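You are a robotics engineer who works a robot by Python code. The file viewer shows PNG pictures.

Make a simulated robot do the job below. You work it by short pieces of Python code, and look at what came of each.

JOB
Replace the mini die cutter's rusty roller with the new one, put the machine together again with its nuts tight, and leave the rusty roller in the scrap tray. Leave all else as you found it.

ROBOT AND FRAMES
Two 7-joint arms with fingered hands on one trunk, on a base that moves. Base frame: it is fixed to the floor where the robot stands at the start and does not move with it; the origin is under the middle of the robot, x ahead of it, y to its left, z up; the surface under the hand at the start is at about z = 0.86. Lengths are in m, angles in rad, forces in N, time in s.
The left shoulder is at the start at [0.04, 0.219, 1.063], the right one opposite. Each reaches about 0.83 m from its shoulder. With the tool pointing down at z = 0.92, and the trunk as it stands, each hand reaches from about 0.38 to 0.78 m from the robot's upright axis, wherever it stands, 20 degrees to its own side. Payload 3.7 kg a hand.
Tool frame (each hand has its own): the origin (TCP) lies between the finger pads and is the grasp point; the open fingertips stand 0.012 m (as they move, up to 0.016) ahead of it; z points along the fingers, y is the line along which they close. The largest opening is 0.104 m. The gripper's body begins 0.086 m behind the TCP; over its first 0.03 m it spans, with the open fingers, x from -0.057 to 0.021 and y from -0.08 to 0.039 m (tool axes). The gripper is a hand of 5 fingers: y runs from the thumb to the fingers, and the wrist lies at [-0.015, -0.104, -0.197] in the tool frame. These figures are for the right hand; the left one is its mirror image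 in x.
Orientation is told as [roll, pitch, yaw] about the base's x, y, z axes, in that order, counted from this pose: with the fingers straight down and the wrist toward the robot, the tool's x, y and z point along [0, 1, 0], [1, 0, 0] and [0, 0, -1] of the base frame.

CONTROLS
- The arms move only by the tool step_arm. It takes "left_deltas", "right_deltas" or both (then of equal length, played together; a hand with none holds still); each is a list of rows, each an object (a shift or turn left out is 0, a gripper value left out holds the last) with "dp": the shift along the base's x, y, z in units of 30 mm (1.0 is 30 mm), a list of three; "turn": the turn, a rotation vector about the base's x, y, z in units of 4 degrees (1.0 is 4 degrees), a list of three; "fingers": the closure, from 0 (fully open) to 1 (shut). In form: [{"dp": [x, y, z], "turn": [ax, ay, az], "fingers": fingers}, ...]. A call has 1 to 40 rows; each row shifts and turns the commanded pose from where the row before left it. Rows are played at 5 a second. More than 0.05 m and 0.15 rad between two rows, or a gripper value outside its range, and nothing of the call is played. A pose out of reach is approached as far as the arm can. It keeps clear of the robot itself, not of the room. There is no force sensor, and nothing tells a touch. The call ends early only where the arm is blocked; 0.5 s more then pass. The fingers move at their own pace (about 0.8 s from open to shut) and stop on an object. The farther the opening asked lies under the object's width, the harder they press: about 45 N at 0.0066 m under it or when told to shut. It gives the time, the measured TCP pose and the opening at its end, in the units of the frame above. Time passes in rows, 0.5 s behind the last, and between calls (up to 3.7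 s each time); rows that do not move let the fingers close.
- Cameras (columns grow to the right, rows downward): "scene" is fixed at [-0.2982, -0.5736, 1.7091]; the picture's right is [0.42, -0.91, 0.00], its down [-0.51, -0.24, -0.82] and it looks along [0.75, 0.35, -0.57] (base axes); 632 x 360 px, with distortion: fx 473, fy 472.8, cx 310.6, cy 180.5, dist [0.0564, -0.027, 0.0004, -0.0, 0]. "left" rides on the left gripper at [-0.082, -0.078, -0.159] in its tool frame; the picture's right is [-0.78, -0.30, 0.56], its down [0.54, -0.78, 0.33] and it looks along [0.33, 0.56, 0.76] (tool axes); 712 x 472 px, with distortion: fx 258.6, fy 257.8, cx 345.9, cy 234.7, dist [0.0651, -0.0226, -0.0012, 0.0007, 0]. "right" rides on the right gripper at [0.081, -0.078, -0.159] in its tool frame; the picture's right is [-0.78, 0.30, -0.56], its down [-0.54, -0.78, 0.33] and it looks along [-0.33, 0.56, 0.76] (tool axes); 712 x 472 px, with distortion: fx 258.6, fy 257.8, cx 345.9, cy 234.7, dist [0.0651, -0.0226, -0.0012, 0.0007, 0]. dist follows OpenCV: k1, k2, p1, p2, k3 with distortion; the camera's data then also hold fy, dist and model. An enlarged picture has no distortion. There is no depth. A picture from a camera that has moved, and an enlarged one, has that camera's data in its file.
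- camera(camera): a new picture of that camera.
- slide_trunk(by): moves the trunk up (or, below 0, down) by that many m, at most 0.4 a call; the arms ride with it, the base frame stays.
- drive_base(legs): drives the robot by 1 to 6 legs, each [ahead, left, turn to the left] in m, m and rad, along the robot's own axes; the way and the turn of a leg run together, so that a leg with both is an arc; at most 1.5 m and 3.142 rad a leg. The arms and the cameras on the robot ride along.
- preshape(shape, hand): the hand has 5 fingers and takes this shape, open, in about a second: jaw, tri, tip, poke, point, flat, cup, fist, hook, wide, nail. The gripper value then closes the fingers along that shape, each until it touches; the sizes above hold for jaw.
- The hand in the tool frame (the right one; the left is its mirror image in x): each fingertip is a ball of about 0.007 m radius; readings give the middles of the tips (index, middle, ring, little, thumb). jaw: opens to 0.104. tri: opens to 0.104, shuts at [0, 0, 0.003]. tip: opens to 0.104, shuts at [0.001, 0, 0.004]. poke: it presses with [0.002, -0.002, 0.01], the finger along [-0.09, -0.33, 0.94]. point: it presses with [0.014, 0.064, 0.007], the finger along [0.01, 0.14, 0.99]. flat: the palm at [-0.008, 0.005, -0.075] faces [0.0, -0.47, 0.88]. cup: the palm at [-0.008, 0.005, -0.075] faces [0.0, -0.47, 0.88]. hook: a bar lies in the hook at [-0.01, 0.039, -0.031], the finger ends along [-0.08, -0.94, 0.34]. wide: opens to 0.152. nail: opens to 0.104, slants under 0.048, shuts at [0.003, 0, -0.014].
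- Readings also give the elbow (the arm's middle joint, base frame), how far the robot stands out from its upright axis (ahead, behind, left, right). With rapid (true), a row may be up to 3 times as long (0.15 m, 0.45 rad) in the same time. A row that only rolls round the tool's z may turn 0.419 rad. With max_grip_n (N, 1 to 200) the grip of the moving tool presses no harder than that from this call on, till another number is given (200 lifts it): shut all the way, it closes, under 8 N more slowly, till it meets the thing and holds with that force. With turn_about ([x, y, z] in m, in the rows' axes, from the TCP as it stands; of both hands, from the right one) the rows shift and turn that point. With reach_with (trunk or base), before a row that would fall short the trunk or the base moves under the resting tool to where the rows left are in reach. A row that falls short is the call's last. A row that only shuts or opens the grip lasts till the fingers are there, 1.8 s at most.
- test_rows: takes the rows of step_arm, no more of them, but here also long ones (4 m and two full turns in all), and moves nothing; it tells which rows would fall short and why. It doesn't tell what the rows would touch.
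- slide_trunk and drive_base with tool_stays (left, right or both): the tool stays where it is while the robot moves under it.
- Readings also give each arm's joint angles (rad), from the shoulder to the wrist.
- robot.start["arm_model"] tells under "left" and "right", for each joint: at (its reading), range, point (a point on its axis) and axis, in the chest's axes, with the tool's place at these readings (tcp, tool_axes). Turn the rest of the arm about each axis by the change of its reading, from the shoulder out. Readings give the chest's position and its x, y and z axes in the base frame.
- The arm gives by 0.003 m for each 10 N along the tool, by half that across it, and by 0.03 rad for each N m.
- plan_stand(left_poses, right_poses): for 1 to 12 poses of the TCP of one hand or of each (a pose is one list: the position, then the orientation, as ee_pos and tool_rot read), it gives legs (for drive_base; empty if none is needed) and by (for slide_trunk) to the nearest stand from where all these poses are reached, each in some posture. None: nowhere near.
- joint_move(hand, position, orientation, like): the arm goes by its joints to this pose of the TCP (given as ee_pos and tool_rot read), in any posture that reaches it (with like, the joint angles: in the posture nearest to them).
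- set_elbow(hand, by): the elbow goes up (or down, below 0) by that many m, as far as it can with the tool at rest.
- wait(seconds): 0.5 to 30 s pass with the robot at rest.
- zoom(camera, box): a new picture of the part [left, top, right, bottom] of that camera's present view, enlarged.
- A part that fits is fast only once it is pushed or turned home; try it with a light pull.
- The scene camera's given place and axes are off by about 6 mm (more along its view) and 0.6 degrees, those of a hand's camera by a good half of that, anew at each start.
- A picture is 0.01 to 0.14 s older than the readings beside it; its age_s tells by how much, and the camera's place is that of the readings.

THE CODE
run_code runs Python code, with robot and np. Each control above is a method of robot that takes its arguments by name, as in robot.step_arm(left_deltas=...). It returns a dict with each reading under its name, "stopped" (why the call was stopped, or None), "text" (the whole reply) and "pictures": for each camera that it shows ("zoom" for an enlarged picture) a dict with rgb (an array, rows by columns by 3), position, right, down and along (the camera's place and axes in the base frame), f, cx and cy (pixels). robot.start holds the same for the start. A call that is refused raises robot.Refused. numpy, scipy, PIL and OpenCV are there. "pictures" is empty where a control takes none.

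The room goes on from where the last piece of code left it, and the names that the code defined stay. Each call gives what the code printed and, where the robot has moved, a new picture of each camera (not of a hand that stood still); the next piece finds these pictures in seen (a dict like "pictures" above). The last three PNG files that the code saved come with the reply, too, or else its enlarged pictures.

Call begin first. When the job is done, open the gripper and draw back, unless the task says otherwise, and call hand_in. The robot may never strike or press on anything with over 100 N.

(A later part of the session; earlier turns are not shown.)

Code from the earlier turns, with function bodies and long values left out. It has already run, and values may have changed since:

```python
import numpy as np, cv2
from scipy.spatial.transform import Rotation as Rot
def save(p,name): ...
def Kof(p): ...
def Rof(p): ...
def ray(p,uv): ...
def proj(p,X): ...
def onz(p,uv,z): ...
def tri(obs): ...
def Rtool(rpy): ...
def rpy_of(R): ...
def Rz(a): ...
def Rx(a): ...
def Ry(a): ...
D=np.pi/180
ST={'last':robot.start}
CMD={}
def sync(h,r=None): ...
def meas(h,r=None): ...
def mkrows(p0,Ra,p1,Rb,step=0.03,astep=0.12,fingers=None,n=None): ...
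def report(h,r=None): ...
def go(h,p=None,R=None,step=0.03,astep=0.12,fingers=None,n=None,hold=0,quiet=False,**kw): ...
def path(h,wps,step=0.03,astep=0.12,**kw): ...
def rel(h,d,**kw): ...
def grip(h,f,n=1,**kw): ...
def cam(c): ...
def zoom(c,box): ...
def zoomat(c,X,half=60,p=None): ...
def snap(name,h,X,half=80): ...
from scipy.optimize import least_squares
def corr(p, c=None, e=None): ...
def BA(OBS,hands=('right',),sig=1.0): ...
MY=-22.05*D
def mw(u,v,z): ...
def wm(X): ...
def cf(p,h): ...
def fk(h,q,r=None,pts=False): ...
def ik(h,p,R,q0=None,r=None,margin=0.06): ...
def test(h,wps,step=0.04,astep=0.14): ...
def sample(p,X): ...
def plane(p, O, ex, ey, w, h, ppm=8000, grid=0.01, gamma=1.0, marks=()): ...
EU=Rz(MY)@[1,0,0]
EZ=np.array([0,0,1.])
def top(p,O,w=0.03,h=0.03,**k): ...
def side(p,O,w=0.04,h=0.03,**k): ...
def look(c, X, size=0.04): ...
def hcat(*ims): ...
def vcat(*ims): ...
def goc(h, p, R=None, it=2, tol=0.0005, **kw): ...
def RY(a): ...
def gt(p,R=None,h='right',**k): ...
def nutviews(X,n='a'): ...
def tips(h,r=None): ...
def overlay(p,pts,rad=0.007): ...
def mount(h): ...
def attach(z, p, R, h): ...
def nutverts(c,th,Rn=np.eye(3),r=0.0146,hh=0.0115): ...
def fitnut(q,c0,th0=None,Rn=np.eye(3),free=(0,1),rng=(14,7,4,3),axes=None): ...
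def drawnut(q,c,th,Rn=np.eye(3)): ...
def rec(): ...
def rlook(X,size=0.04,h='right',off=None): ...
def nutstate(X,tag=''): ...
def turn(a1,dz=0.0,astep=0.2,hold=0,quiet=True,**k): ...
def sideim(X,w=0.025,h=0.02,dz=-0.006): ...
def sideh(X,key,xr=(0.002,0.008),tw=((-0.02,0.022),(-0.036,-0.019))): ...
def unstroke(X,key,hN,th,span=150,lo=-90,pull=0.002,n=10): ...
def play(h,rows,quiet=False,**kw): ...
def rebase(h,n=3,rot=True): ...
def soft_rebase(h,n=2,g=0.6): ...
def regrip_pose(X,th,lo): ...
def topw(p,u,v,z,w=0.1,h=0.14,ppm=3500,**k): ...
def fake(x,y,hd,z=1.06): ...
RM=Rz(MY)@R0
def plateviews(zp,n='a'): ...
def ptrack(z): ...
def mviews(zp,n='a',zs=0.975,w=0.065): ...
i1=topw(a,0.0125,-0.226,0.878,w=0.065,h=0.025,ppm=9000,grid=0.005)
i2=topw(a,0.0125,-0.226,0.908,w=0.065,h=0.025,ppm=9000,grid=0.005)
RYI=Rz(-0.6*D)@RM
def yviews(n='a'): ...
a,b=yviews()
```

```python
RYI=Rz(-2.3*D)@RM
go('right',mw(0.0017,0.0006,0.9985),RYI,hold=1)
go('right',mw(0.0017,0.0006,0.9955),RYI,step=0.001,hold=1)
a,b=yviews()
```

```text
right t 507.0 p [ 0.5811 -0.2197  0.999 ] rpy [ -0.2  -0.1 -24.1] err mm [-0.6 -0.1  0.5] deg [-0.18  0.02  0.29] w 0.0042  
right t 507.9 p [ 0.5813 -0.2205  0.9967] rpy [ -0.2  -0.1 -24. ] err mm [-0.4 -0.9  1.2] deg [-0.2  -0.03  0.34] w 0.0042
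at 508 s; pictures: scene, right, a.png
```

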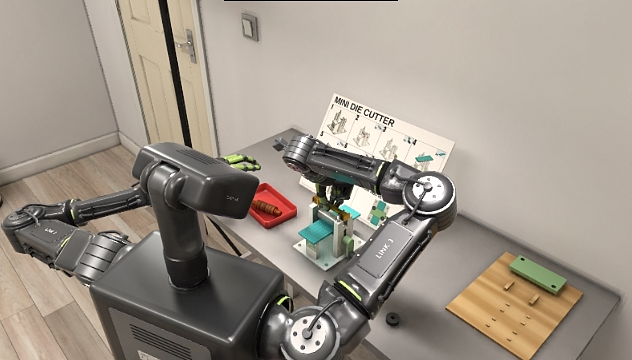

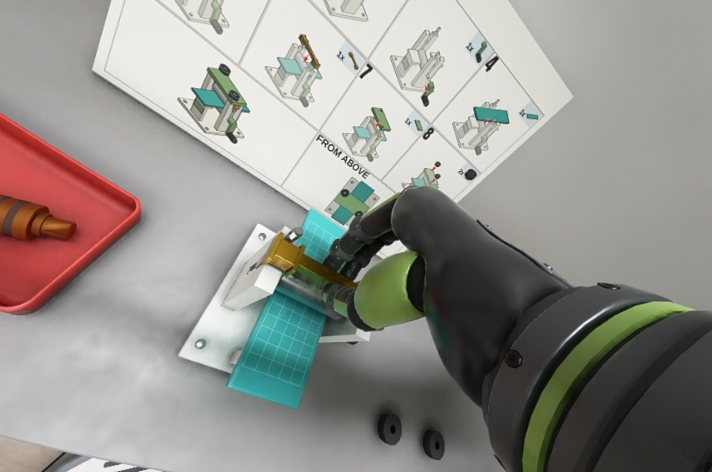

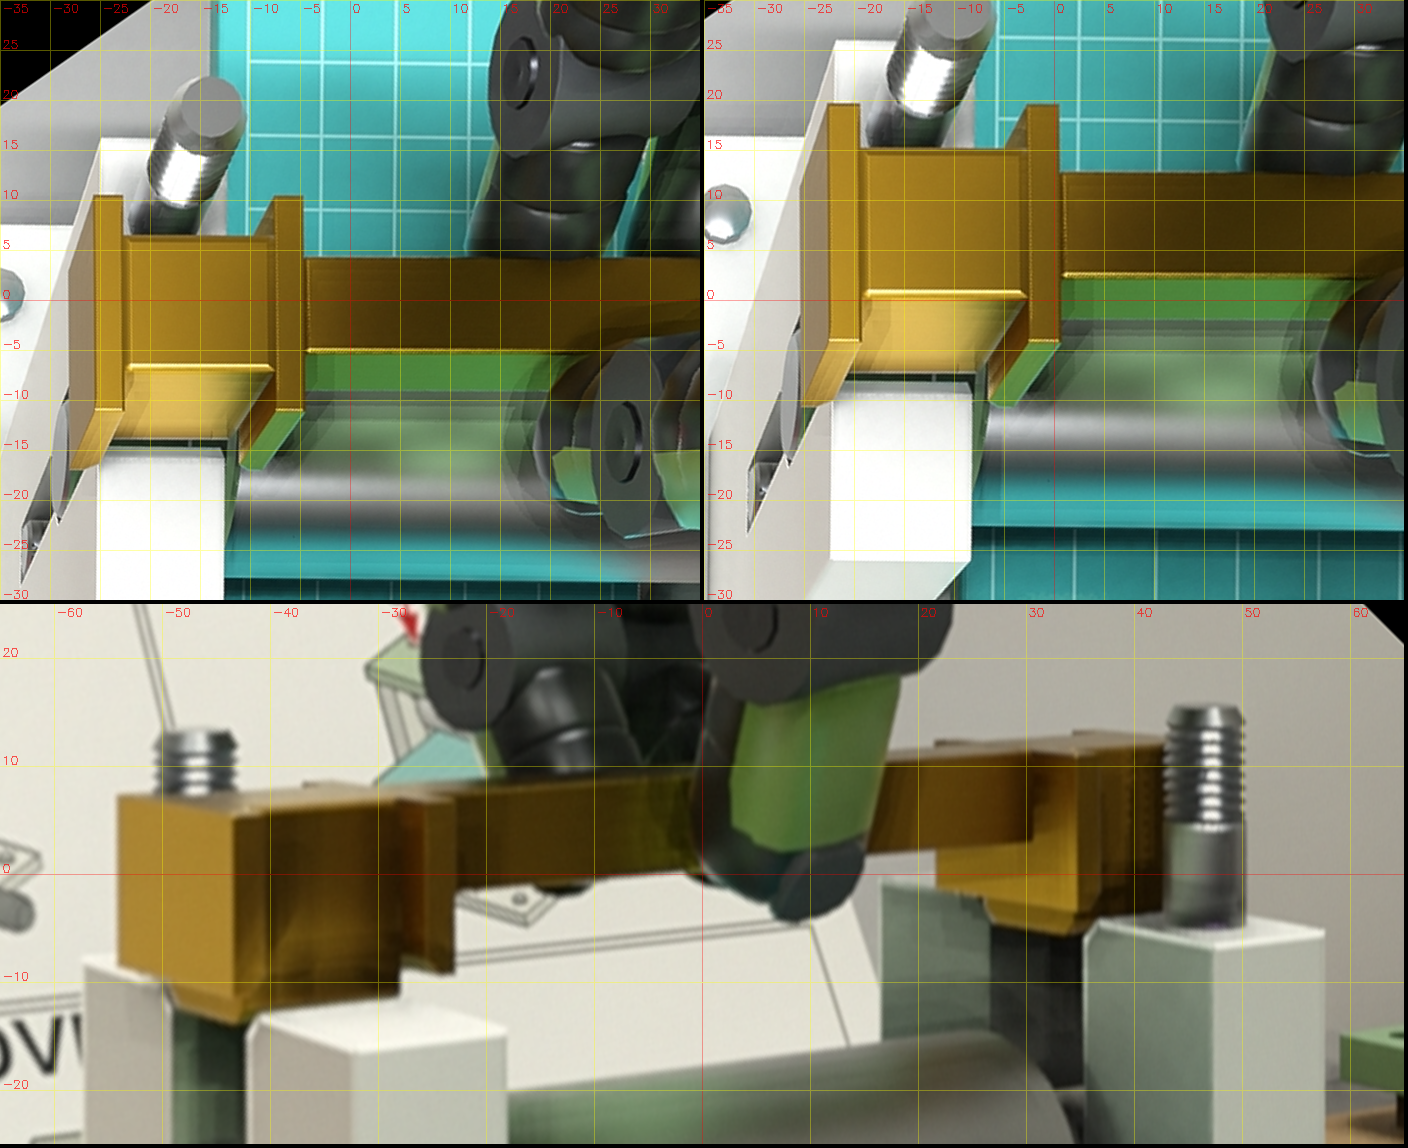

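```python
go('right',mw(0.0018,0.0007,0.9895),RYI,step=0.0008,hold=1)
a,b=yviews()
```

```text
right t 510.1 p [ 0.5821 -0.22    0.9892] rpy [ -0.2  -0.1 -24. ] err mm [ 0.3 -0.5 -0.3] deg [-0.2  -0.03  0.34] w 0.0042
at 510 s; pictures: scene, right, a.png
```

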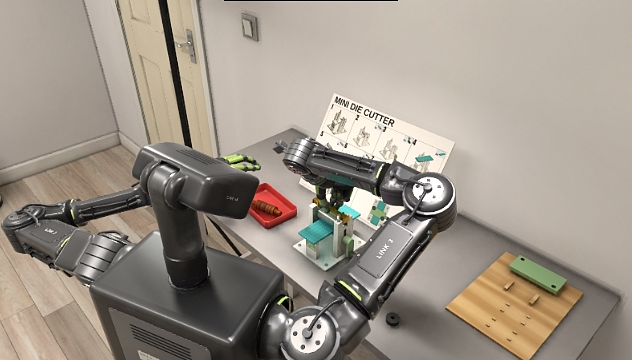

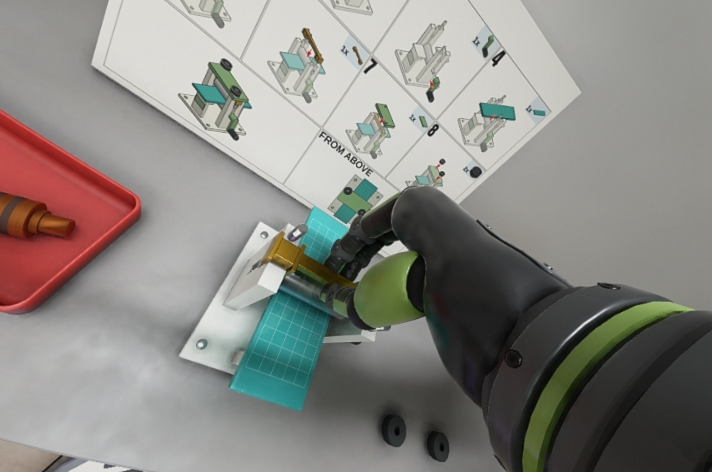

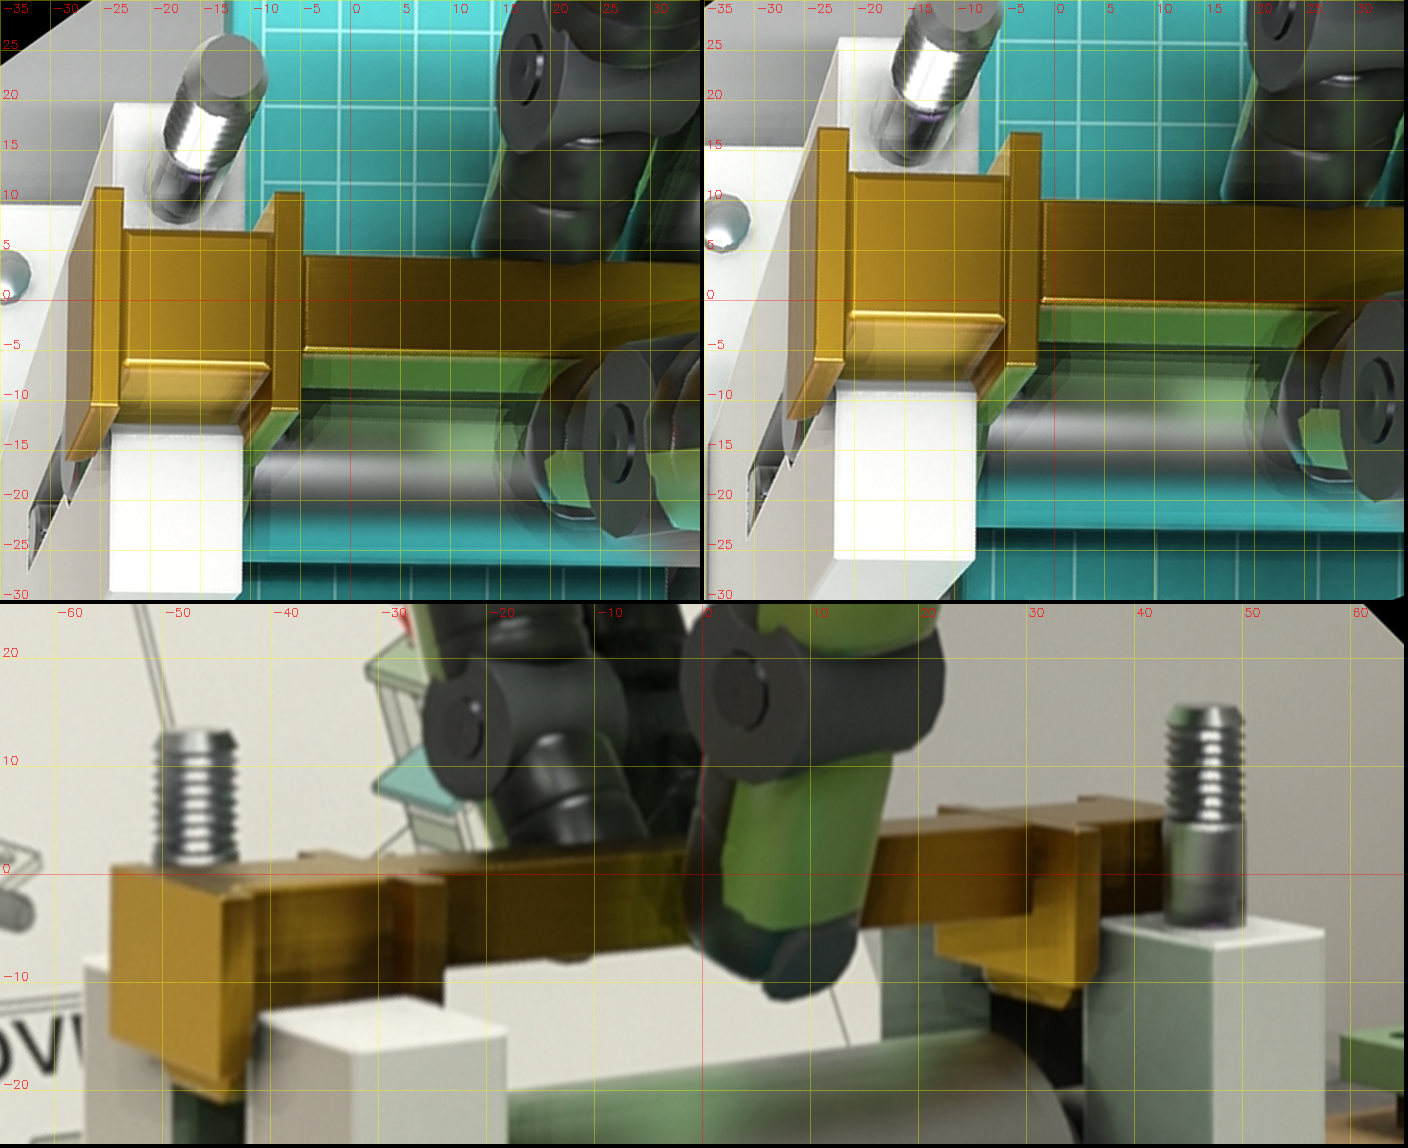

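```python
go('right',mw(0.0018,0.0005,0.9775),Rz(0.4*D)@RYI,step=0.001,hold=1)
a,b=mviews(0.979,'a')
```

```text
right t 513.2 p [ 0.5823 -0.2184  0.979 ] rpy [ -0.2  -0.2 -24. ] err mm [0.5 1.3 1.5] deg [-0.23 -0.09 -0.06] w 0.0042
at 513 s; pictures: scene, right, a.png
```

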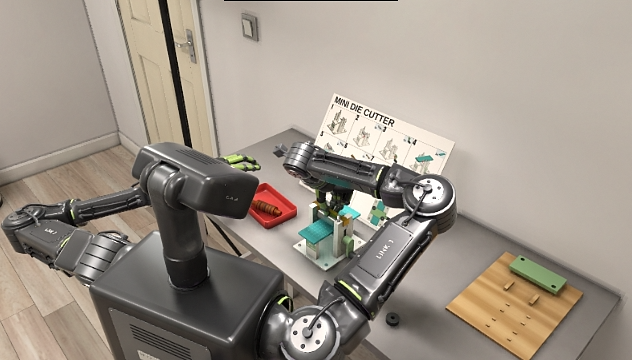

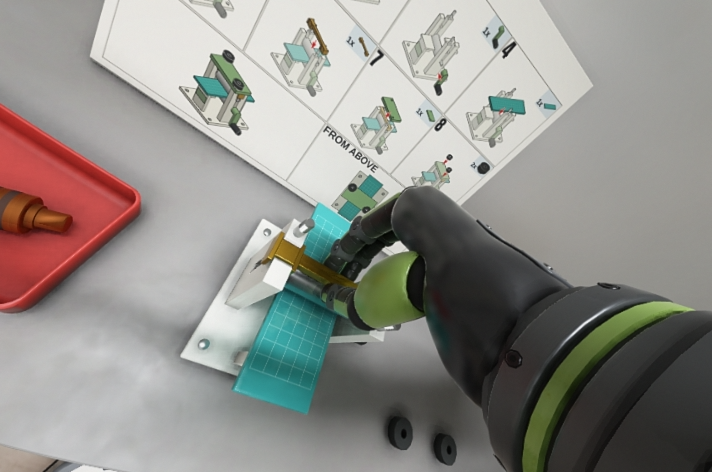

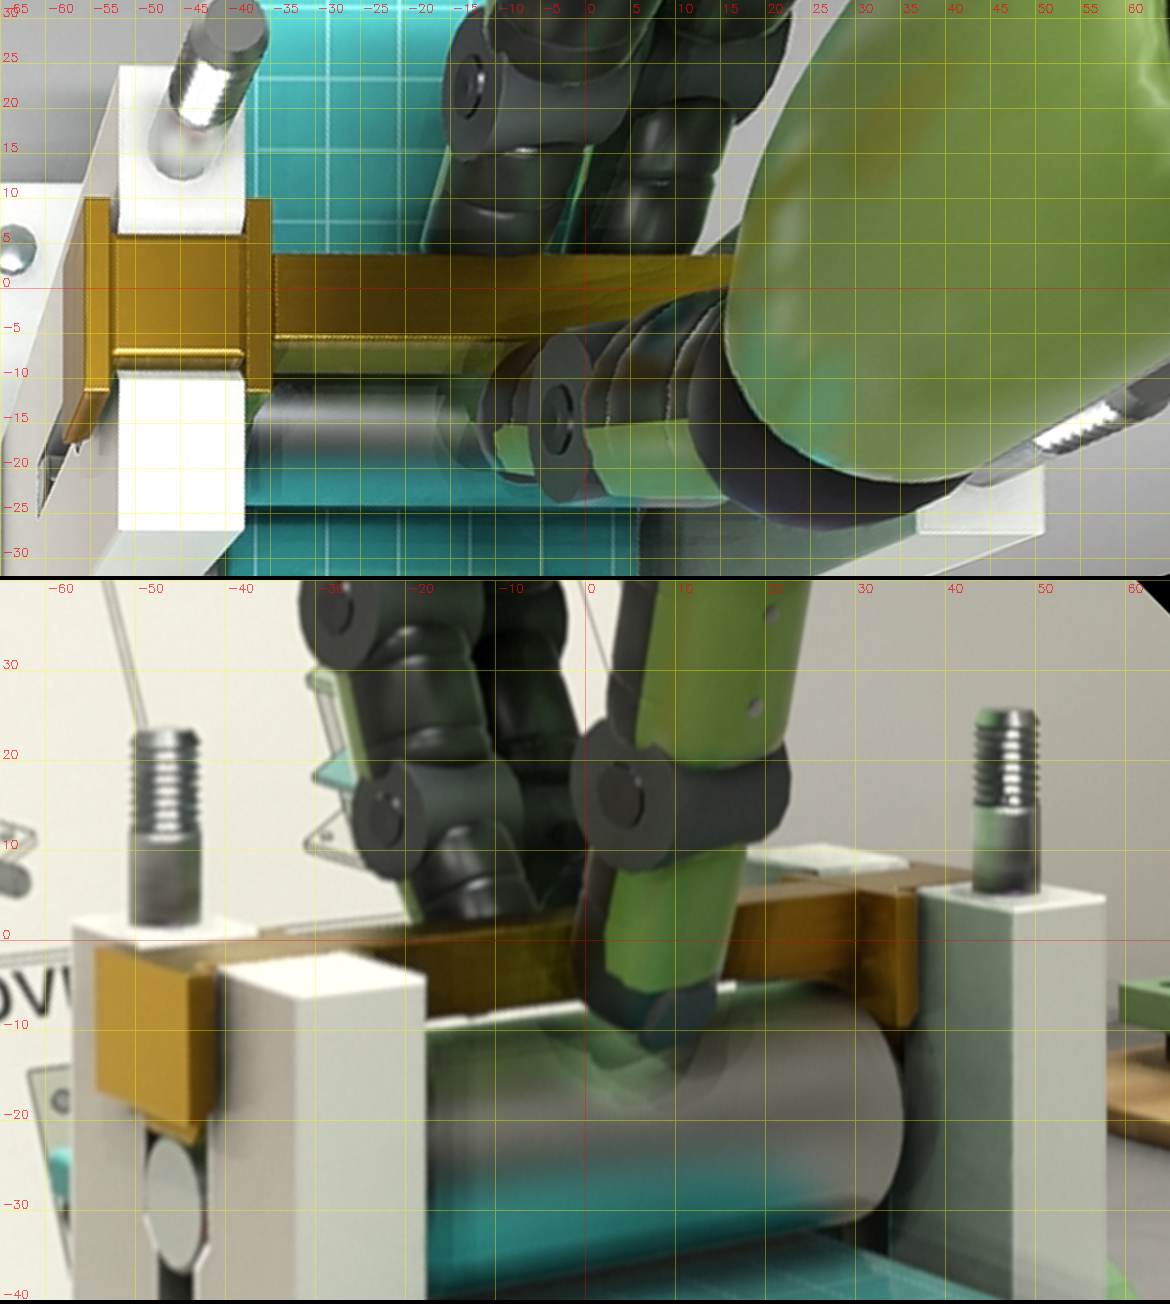

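```python
grip('right',0.85,1); grip('right',0.68,2)
go('right',mw(0.002,0.0,1.03),RM,step=0.008)
go('right',mw(0.05,-0.07,1.04),RM,hold=1)
a=rlook(mw(0,0,0.979),0.07); b=look('left',mw(0,0,0.975),0.065)
save(vcat(topw(a,0,0,0.979,w=0.065,h=0.032,ppm=9000,grid=0.005),side(b,mw(0,0,0.975),0.065,0.04,ppm=9000)),'a.png')
path('right',[(mw(0.04,-0.30,1.04),RM),(mw(0.20,-0.424,0.97),RM)],step=0.03)
go('right',mw(0.2738,-0.4243,0.95),RM,fingers=0.25,hold=1)
go('right',mw(0.2738,-0.4243,0.93),RM,hold=1); go('right',mw(0.2738,-0.4243,0.92),RM,hold=1); rebase('right',3)
go('right',mw(0.2738,-0.4243,0.905),RM,hold=1)
a=rlook(mw(0.272,-0.41,0.886),0.075); save(topw(a,0.272,-0.424,0.886,w=0.07,h=0.04,ppm=8000),'b.png')
```

```text
right t 514.5 p [ 0.5829 -0.2194  0.9777] rpy [ -0.2  -0.1 -24. ] err mm [1.1 0.3 0.2] deg [-0.2  -0.03 -0.06] w 0.0153  
right t 515.4 p [ 0.5828 -0.2195  0.9778] rpy [ -0.2  -0.1 -24. ] err mm [1.  0.2 0.3] deg [-0.2  -0.03 -0.06] w 0.0317  
right t 517.2 p [ 0.5828 -0.2203  1.0312] rpy [  0.    0.  -22.2] err mm [ 1.  -0.   1.2] deg [-0.    0.   -0.12] w 0.0317  
right t 518.3 p [ 0.5997 -0.3015  1.0402] rpy [  0.1   0.  -22.1] err mm [-0.3  1.7  0.2] deg [ 0.11 -0.04 -0.07] w 0.0318  
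right t 522.5 p [ 0.6056 -0.6871  0.9696] rpy [  0.2  -0.1 -22.2] err mm [-0.5  0.5 -0.4] deg [ 0.19 -0.14 -0.18] w 0.0318  
right t 523.7 p [ 0.6733 -0.7151  0.9491] rpy [  0.2   0.2 -22.2] err mm [-1.1  0.5 -0.9] deg [ 0.22  0.09 -0.12] w 0.0786  
right t 524.4 p [ 0.6753 -0.7156  0.9282] rpy [  0.2   0.1 -22.2] err mm [ 0.9 -0.  -1.8] deg [ 0.18 -0.01 -0.12] w 0.0786  
right t 524.9 p [ 0.6746 -0.7143  0.919 ] rpy [  0.2   0.1 -22.2] err mm [ 0.2  1.3 -1. ] deg [ 0.18 -0.01 -0.12] w 0.0786  
rebase [ 0.   0.6 -1.2] [ 0.2   0.02 -0.12] sd [0.8 0.5 0.4]
right t 525.7 p [ 0.6742 -0.7147  0.905 ] rpy [  0.1  -0.1 -21.9] err mm [-0.2  0.9  0. ] deg [ 0.01 -0.13  0.11] w 0.0786
at 526 s; pictures: scene, right, a.png, b.png
```

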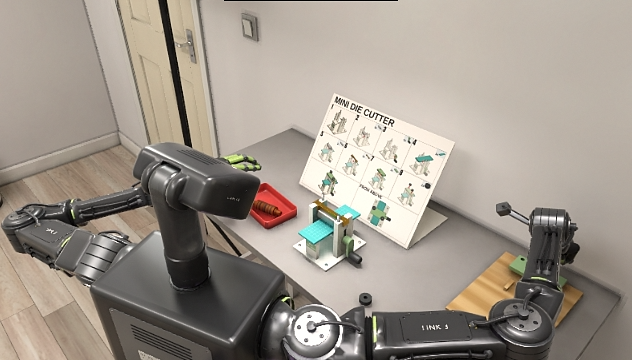

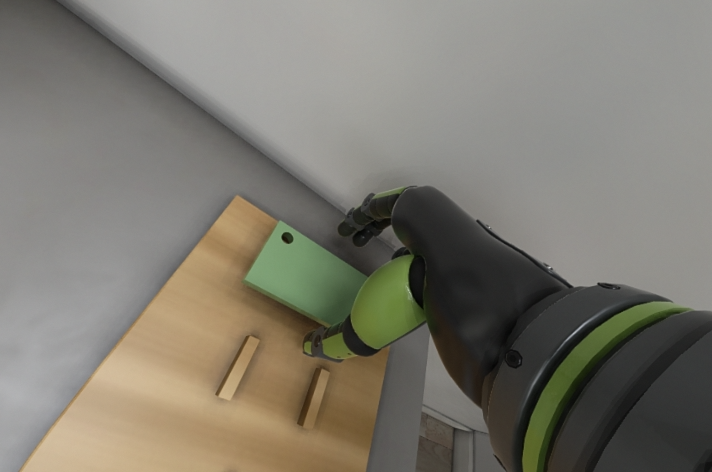

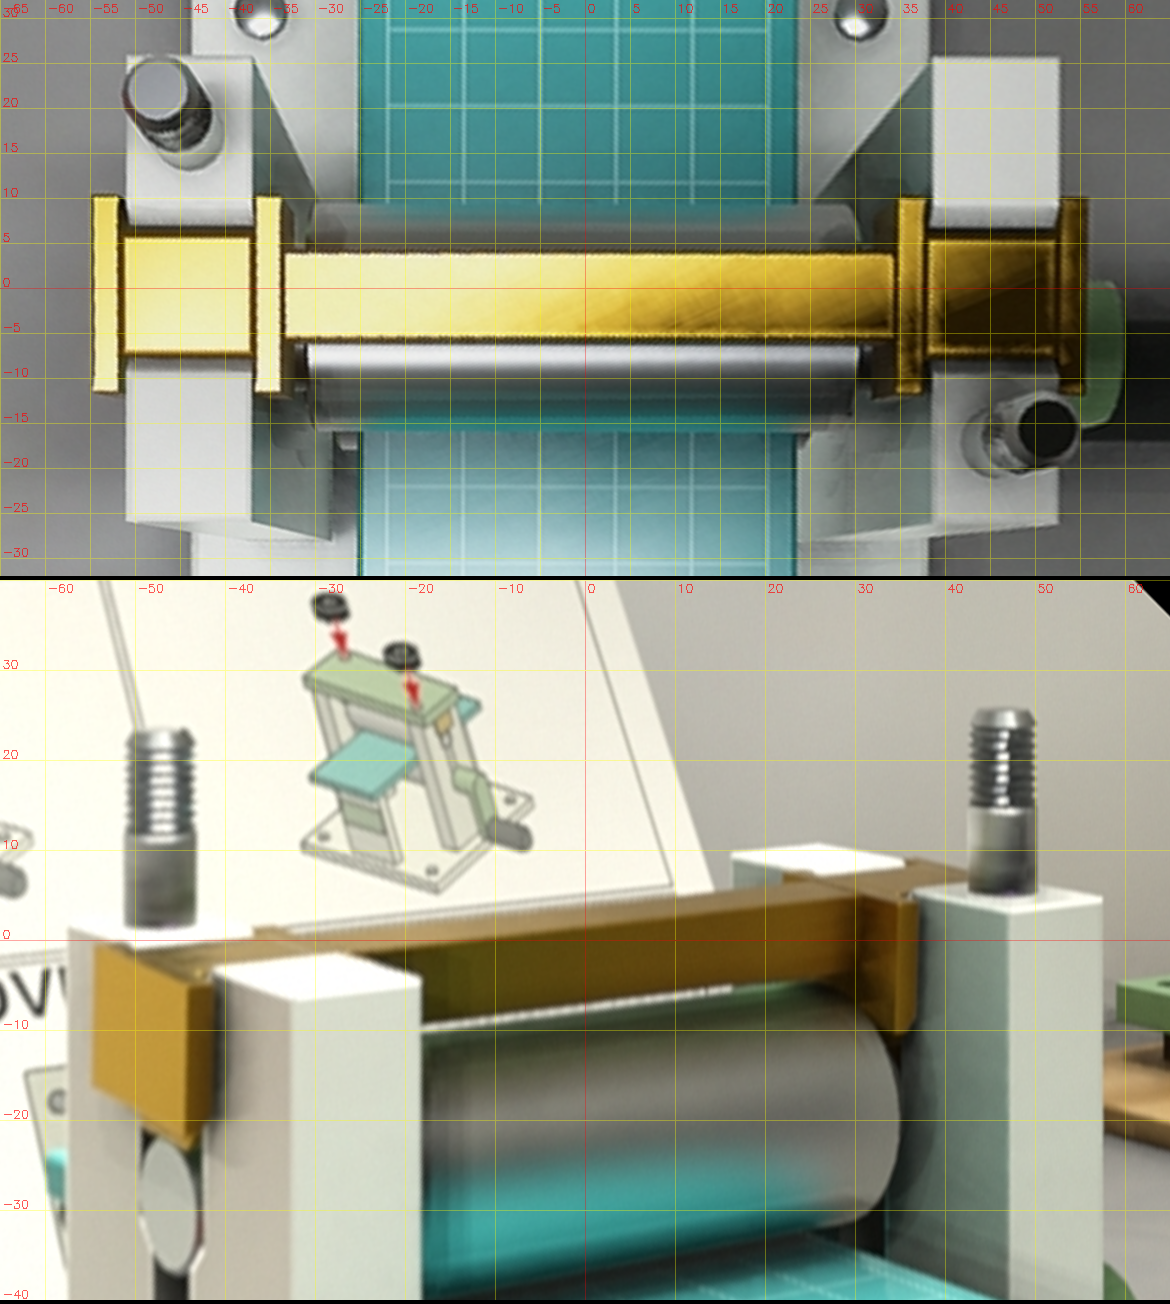

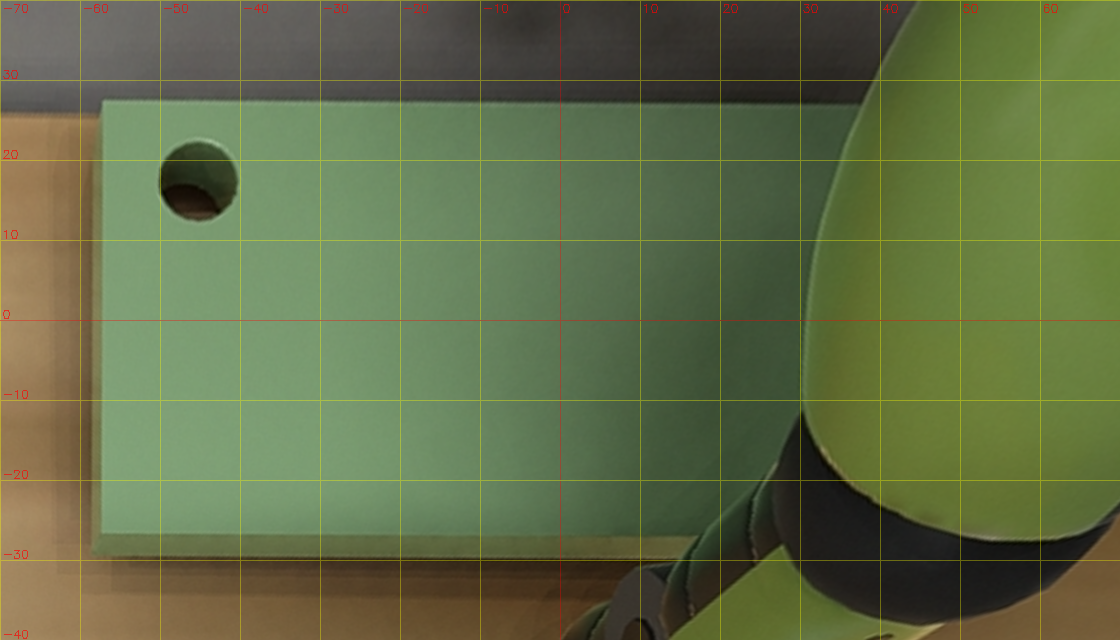

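```python
go('right',mw(0.2742,-0.4236,0.8855),RM,step=0.004,hold=1)
grip('right',1.0,3,max_grip_n=11); print(ST['last']['right_fingertips'])
rel('right',[0,0,0.006],step=0.0015); rel('right',[0,0,0.03],step=0.006,hold=2)
a=rlook(mw(0.272,-0.41,0.922),0.075); i1=topw(a,0.272,-0.4236,0.922,w=0.07,h=0.04,ppm=8000); save(i1,'a.png')
assert ST['last']['right_gripper_width']>0.04
path('right',[(mw(0.20,-0.4235,0.98),RM),(mw(0.02,-0.30,1.045),RM),(mw(0.002,0.0,1.045),RM)],step=0.02)
go('right',mw(0.002,0.0,1.035),RM,step=0.005,hold=1)
go('right',mw(0.002,0.0,1.025),RM,step=0.005,hold=1); rel('right',[0,0,-0.003],hold=1); rebase('right',3)
go('right',mw(0.002,0.0,1.0135),RM,step=0.003,hold=2)
def pviews(n='b'):
    zt=CMD['right'][0][2]+0.0005
    a=rlook(mw(0,0.025,1.0),0.06); b=look('left',mw(0,0,0.995),0.06)
    mk=[(-0.0149,0.0172,0.005)]
    i1=topw(a,0,0.03,zt,w=0.04,h=0.037,ppm=8700,grid=0.005,marks=mk); i2=topw(a,0,0.03,0.9385,w=0.04,h=0.037,ppm=8700,grid=0.005)
    save(vcat(hcat(i1,topw(a,-0.03,0.03,0.979,w=0.04,h=0.037,ppm=8700,grid=0.005)),side(b,mw(0,0,0.995),0.068,0.028,ppm=10300)),n+'.png'); return a,b
a,b=pviews()
```

```text
right t 526.9 p [ 0.6758 -0.7155  0.8857] rpy [  0.1  -0.1 -21.9] err mm [ 0.8 -0.4  0.2] deg [ 0.01 -0.13  0.11] w 0.0786  
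right t 529.0 p [ 0.6757 -0.7155  0.8858] rpy [  0.1  -0.1 -21.9] err mm [ 0.7 -0.4  0.3] deg [ 0.01 -0.13  0.11] w 0.0475  
[[0.0081, 0.0298, 0.0038], [-0.0084, 0.0287, 0.0049], [-0.0247, -0.0071, -0.0603], [-0.0358, -0.0063, -0.0661], [-0.0012, -0.035, 0.0034]]
right t 530.2 p [ 0.6747 -0.7151  0.8916] rpy [  0.1  -0.1 -21.9] err mm [-0.3 -0.   0.1] deg [ 0.01 -0.13  0.11] w 0.0474  
right t 531.6 p [ 0.6757 -0.7158  0.9223] rpy [  0.1  -0.1 -21.9] err mm [ 0.7 -0.7  0.8] deg [ 0.01 -0.13  0.11] w 0.0474  
right t 539.4 p [ 0.5833 -0.2197  1.0449] rpy [ -0.1  -0.1 -21.9] err mm [ 1.5  0.6 -0.1] deg [-0.1  -0.08  0.11] w 0.0462  
right t 540.1 p [ 0.5828 -0.2196  1.0342] rpy [ -0.1  -0.1 -21.9] err mm [ 1.   0.7 -0.8] deg [-0.1  -0.08  0.11] w 0.0462  
right t 541.2 p [ 0.582  -0.2191  1.0253] rpy [ -0.1  -0.1 -21.9] err mm [0.2 1.2 0.3] deg [-0.1  -0.08  0.11] w 0.0466  
right t 541.6 p [ 0.5821 -0.2199  1.0224] rpy [ -0.1  -0.1 -21.9] err mm [0.3 0.4 0.4] deg [-0.1  -0.08  0.11] w 0.0466  
rebase [ 0.5  0.7 -0. ] [-0.1  -0.08  0.11] sd [0.4 0.3 0.5]
right t 542.7 p [ 0.5824 -0.222   1.0144] rpy [ -0.1  -0.1 -21.9] err mm [ 0.6 -1.7  0.9] deg [-0.1  -0.08  0.11] w 0.0466
at 543 s; pictures: scene, right, a.png, b.png
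```

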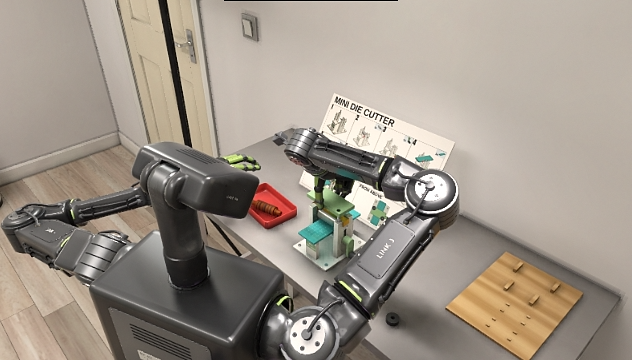

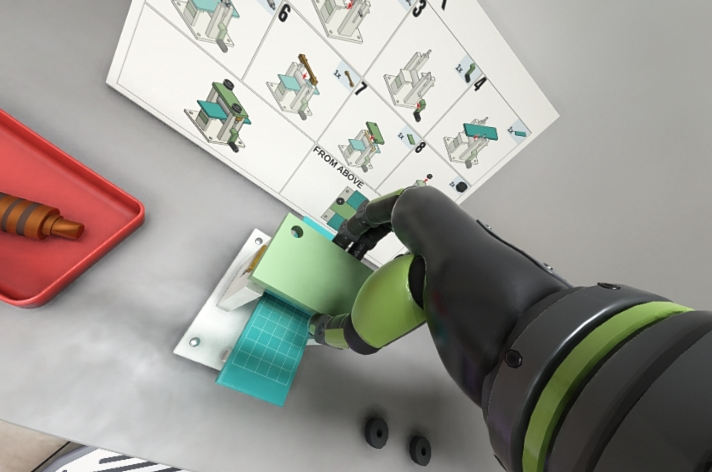

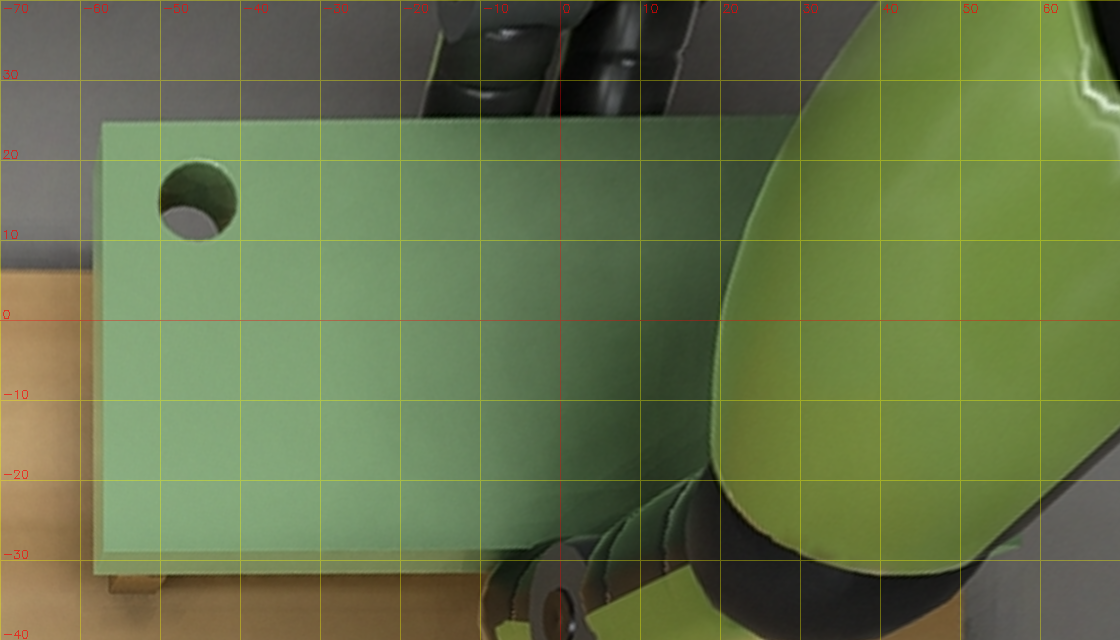

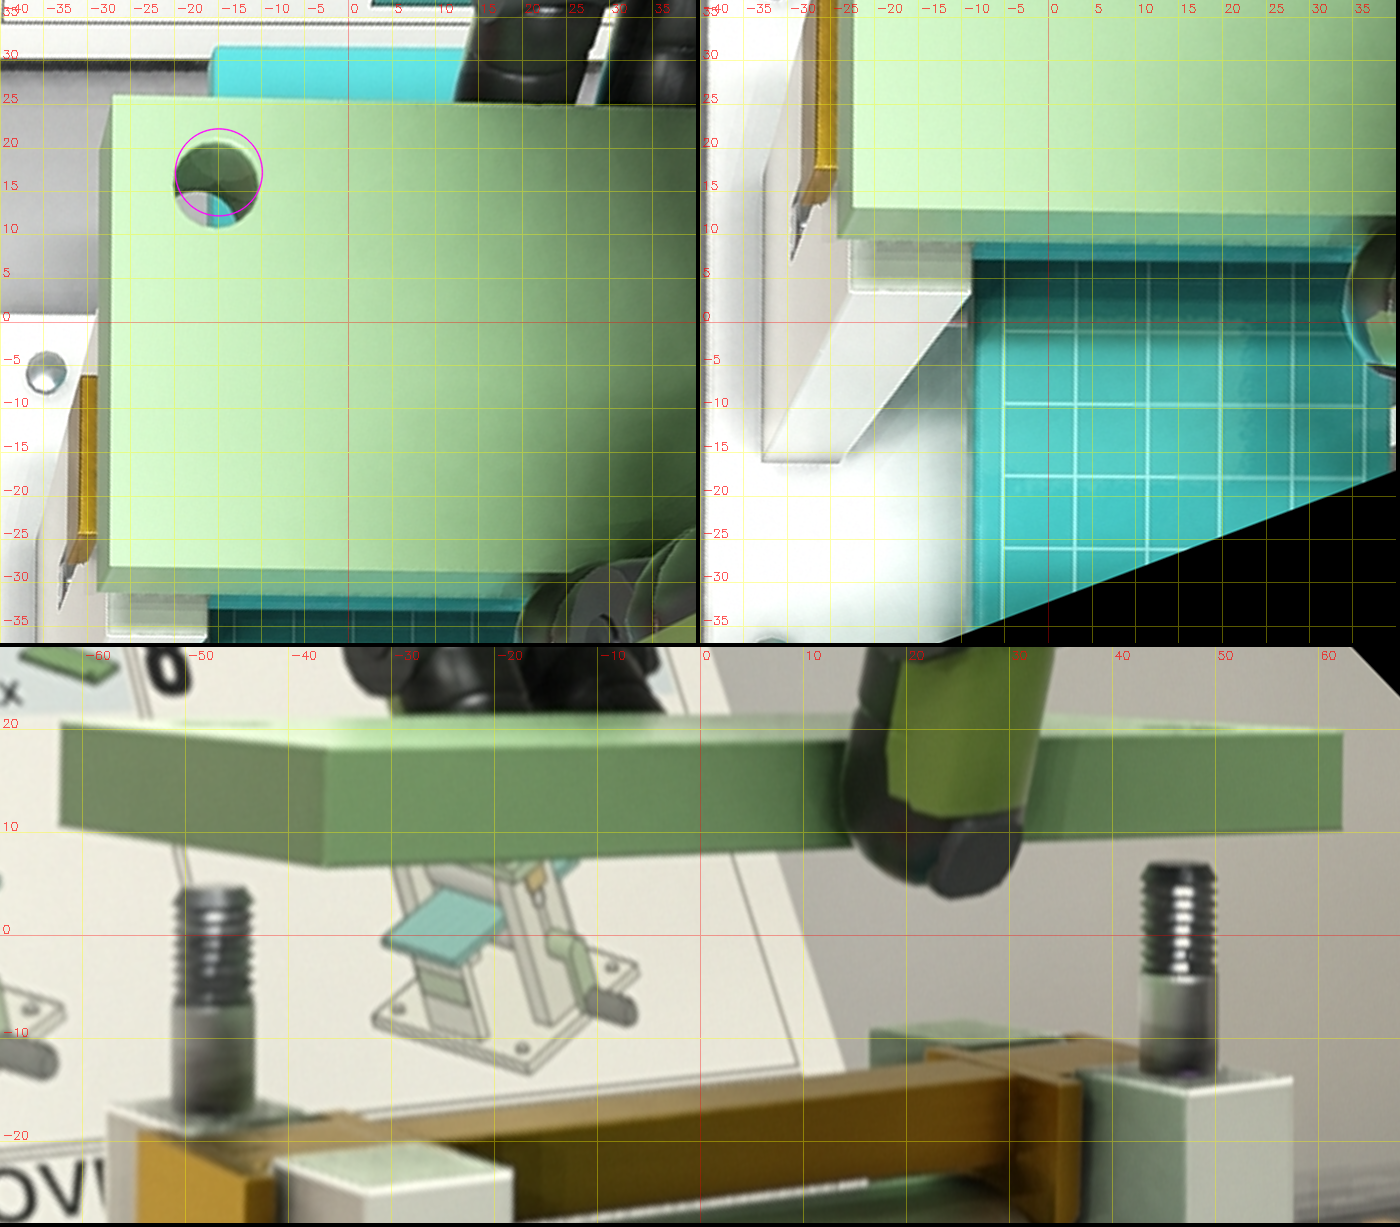

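```python
def P_top(u,v,z,ppm,cx,cy): return lambda x,y: mw(u+(cy-y)/ppm,v-(x-cx)/ppm,z)
def P_side(p,O,ppm,cx,cy):
    d=np.array(O)-p['position']; d[2]=0; d/=np.linalg.norm(d); ex=np.cross(d,EZ)
    return lambda x,y: O+ex*(x-cx)/ppm+EZ*(cy-y)/ppm
def fitpose(cams,mobs,oobs,x0,eobs=()):
    # mobs: (cam, point on ray, machine point); oobs: (cam, point on ray, object point); eobs: (cam, point on ray, object point, object direction)
    def f(x):
        Ro=Rot.from_rotvec(x[3:6]).as_matrix(); out=[]
        def r_(ci,Q,X):
            o=cams[ci]['position']; v=(Q-o)/np.linalg.norm(Q-o); return np.cross(X-(o+x[6+3*ci:9+3*ci]),v)/0.00015
        for ci,Q,X in mobs: out+=list(r_(ci,Q,mw(*X)))
        for ci,Q,X in oobs: out+=list(r_(ci,Q,mw(*(x[:3]+Ro@np.array(X)))))
        for ci,Q,X,dd in eobs:
            o=cams[ci]['position']; v=Q-o; n=np.cross(v,Rz(MY)@Ro@np.array(dd)); n/=np.linalg.norm(n)
            out.append(n@(mw(*(x[:3]+Ro@np.array(X)))-o-x[6+3*ci:9+3*ci])/0.00015)
        return np.r_[out,x[6:]/0.0015]
    s=least_squares(f,np.r_[x0,np.zeros(3+3*len(cams))],x_scale=1e-3)
    print('pos mm',np.round(s.x[:3]*1000,2),'rot deg (u,v,z)',np.round(s.x[3:6]/D,2),'cams',np.round(s.x[6:]*1000,1),'rms mm',np.round(np.sqrt((s.fun**2).mean())*0.15,2))
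    return s.x
A1=P_top(0,0.03,1.014,8700,348,321.5); A2=P_top(-0.03,0.03,0.979,8700,1048,321.5); B1=P_side(b,mw(0,0,0.995),10300,700,935)
hu,hv,ht=0.027,0.0569,0.010
mobs=[(0,A2(848,291),(-0.026,0.052,0.979)),(0,A2(971,292),(-0.026,0.038,0.979)),
 (1,B1(213,889),(0.0172,0.045,1.0)),(1,B1(1179,866),(-0.0172,-0.045,1.0)),(1,B1(109,1101),(0.026,0.052,0.979)),(1,B1(368,1192),(-0.026,0.052,0.979)),(1,B1(513,1168),(-0.026,0.038,0.979)),(1,B1(1188,1092),(-0.026,-0.038,0.979)),(1,B1(1292,1079),(-0.026,-0.052,0.979))]
oobs=[(0,A1(113,96),(hu,hv,0)),(0,A1(110,566),(-hu,hv,0)),(0,A1(98,591),(-hu,hv,-ht)),(0,A1(216,184),(0.0172,0.045,0)),
 (1,B1(60,722),(hu,hv,0)),(1,B1(60,826),(hu,hv,-ht)),(1,B1(327,749),(-hu,hv,0)),(1,B1(326,868),(-hu,hv,-ht)),(1,B1(1342,733),(-hu,-hv,0)),(1,B1(1342,829),(-hu,-hv,-ht))]
eobs=[(0,A1(696,106.5),(hu,0,0),(0,1,0)),(0,A1(560,573),(-hu,0,0),(0,1,0))]
x=fitpose([a,b],mobs,oobs,[0,0,1.014],eobs); print(wm(CMD['right'][0]))
```

```text
pos mm [  -1.08   -0.18 1014.63] rot deg (u,v,z) [ 1.08  0.18 -0.16] cams [-0.  -0.5  1.7  0.2  1.8 -0.6] rms mm 0.13
[ 0.002  -0.      1.0135]
at 543 s; pictures: none, as the robot has not moved
```

```python
RP=Rot.from_rotvec(-1.05*D*EU).as_matrix()@Rz(0.15*D)@RM
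go('right',mw(0.0031,0.0003,1.0115),RP,hold=2)
go('right',mw(0.0031,0.0003,1.005),RP,step=0.0008,hold=1)
a,b=pviews('a')
```

```text
right t 543.4 p [ 0.5827 -0.2207  1.0123] rpy [ -0.9  -0.1 -22. ] err mm [-0.2 -0.3  0.8] deg [ 0.15 -0.13 -0.1 ] w 0.0464  
right t 545.5 p [ 0.5838 -0.2214  1.0062] rpy [ -0.9  -0.1 -22. ] err mm [ 0.9 -1.   1.2] deg [ 0.15 -0.13 -0.1 ] w 0.0464
at 546 s; pictures: scene, right, a.png
```

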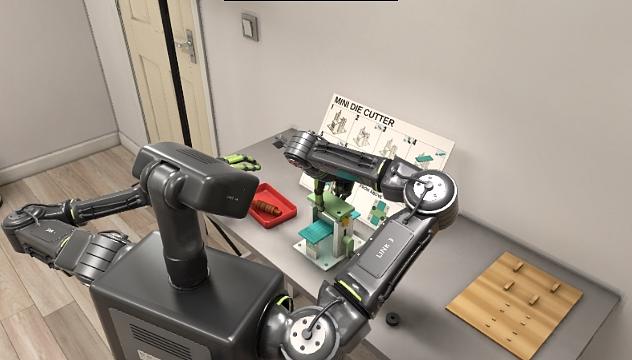

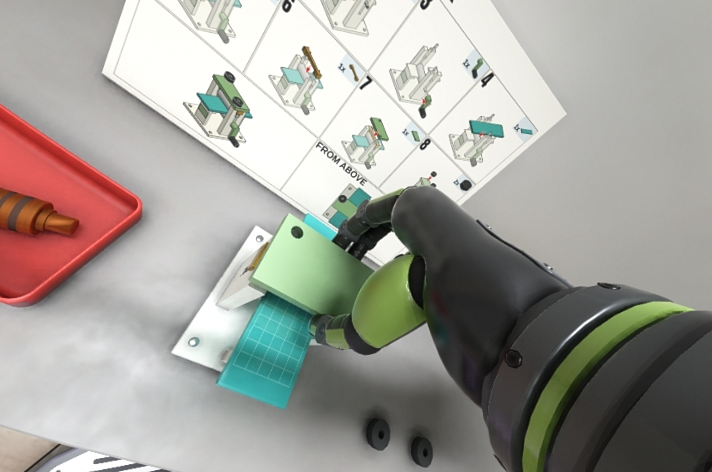

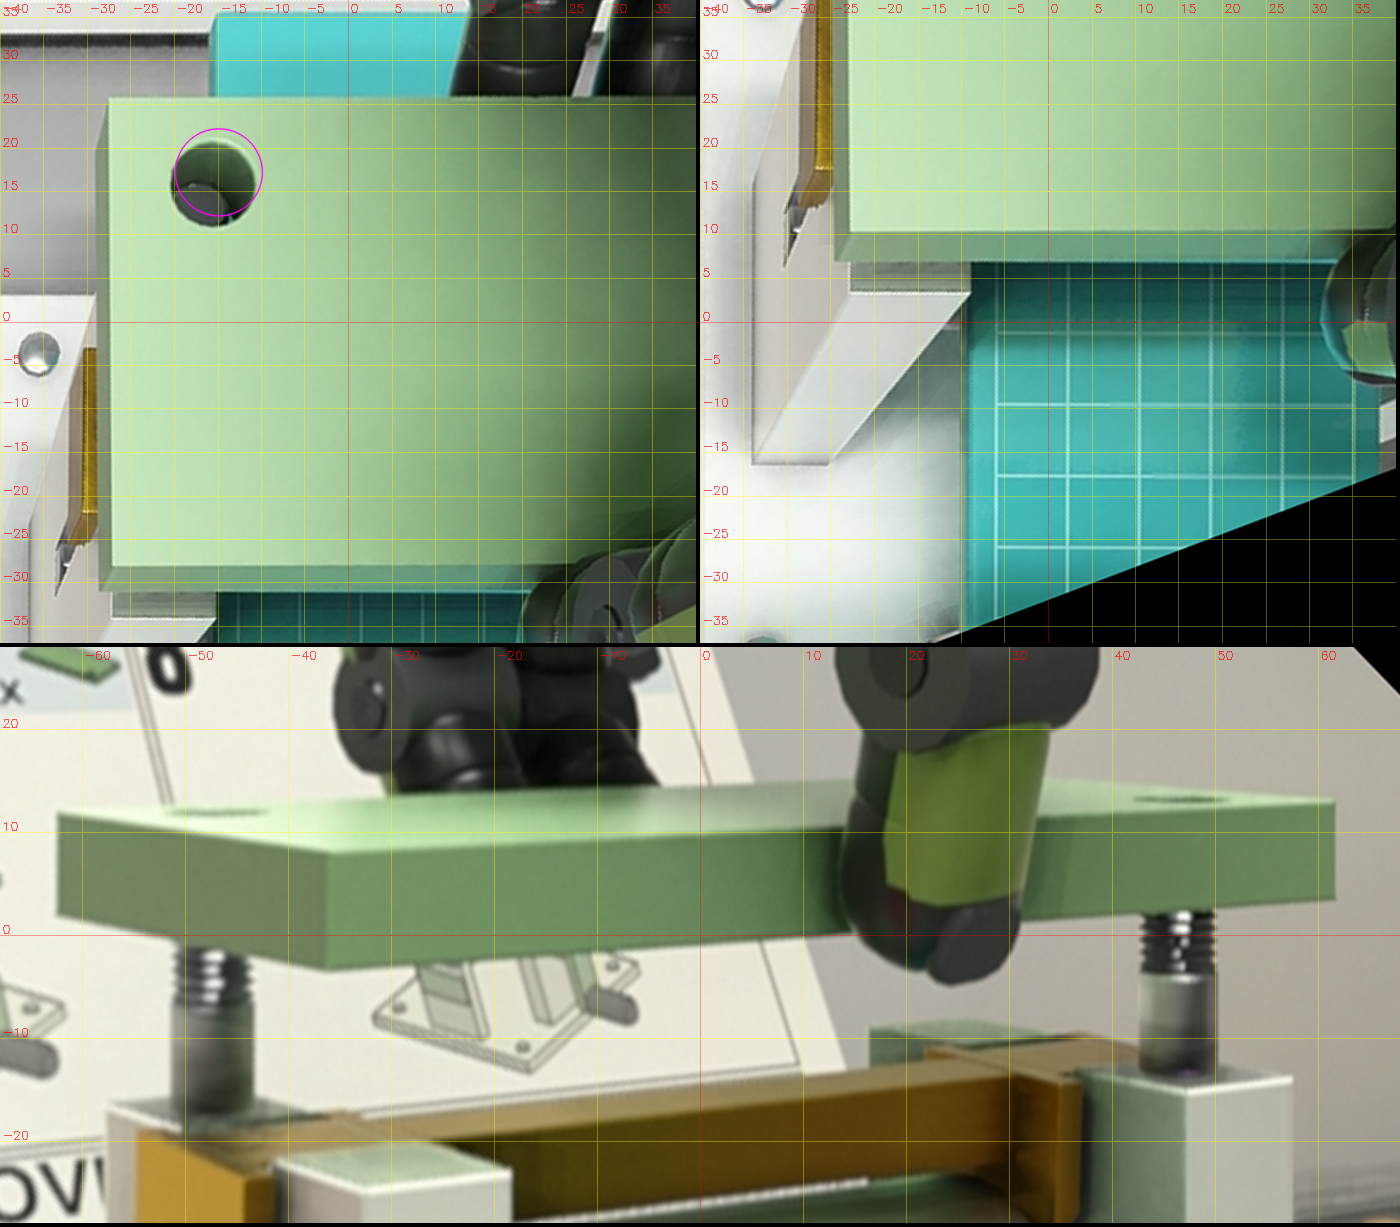

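```python
go('right',mw(0.0032,0.0004,0.996),RP,step=0.001,hold=1)
go('right',mw(0.0032,0.0004,0.9872),RP,step=0.001,hold=1)
a,b=plateviews(0.989,'a')
```

```text
right t 547.8 p [ 0.5826 -0.2213  0.9965] rpy [ -0.9  -0.1 -22. ] err mm [-0.4 -1.   0.5] deg [ 0.15 -0.13 -0.1 ] w 0.0467  
right t 550.3 p [ 0.5837 -0.2203  0.9878] rpy [ -0.9  -0.1 -22. ] err mm [0.7 0.  0.6] deg [ 0.15 -0.13 -0.1 ] w 0.047
at 550 s; pictures: scene, right, a.png
```

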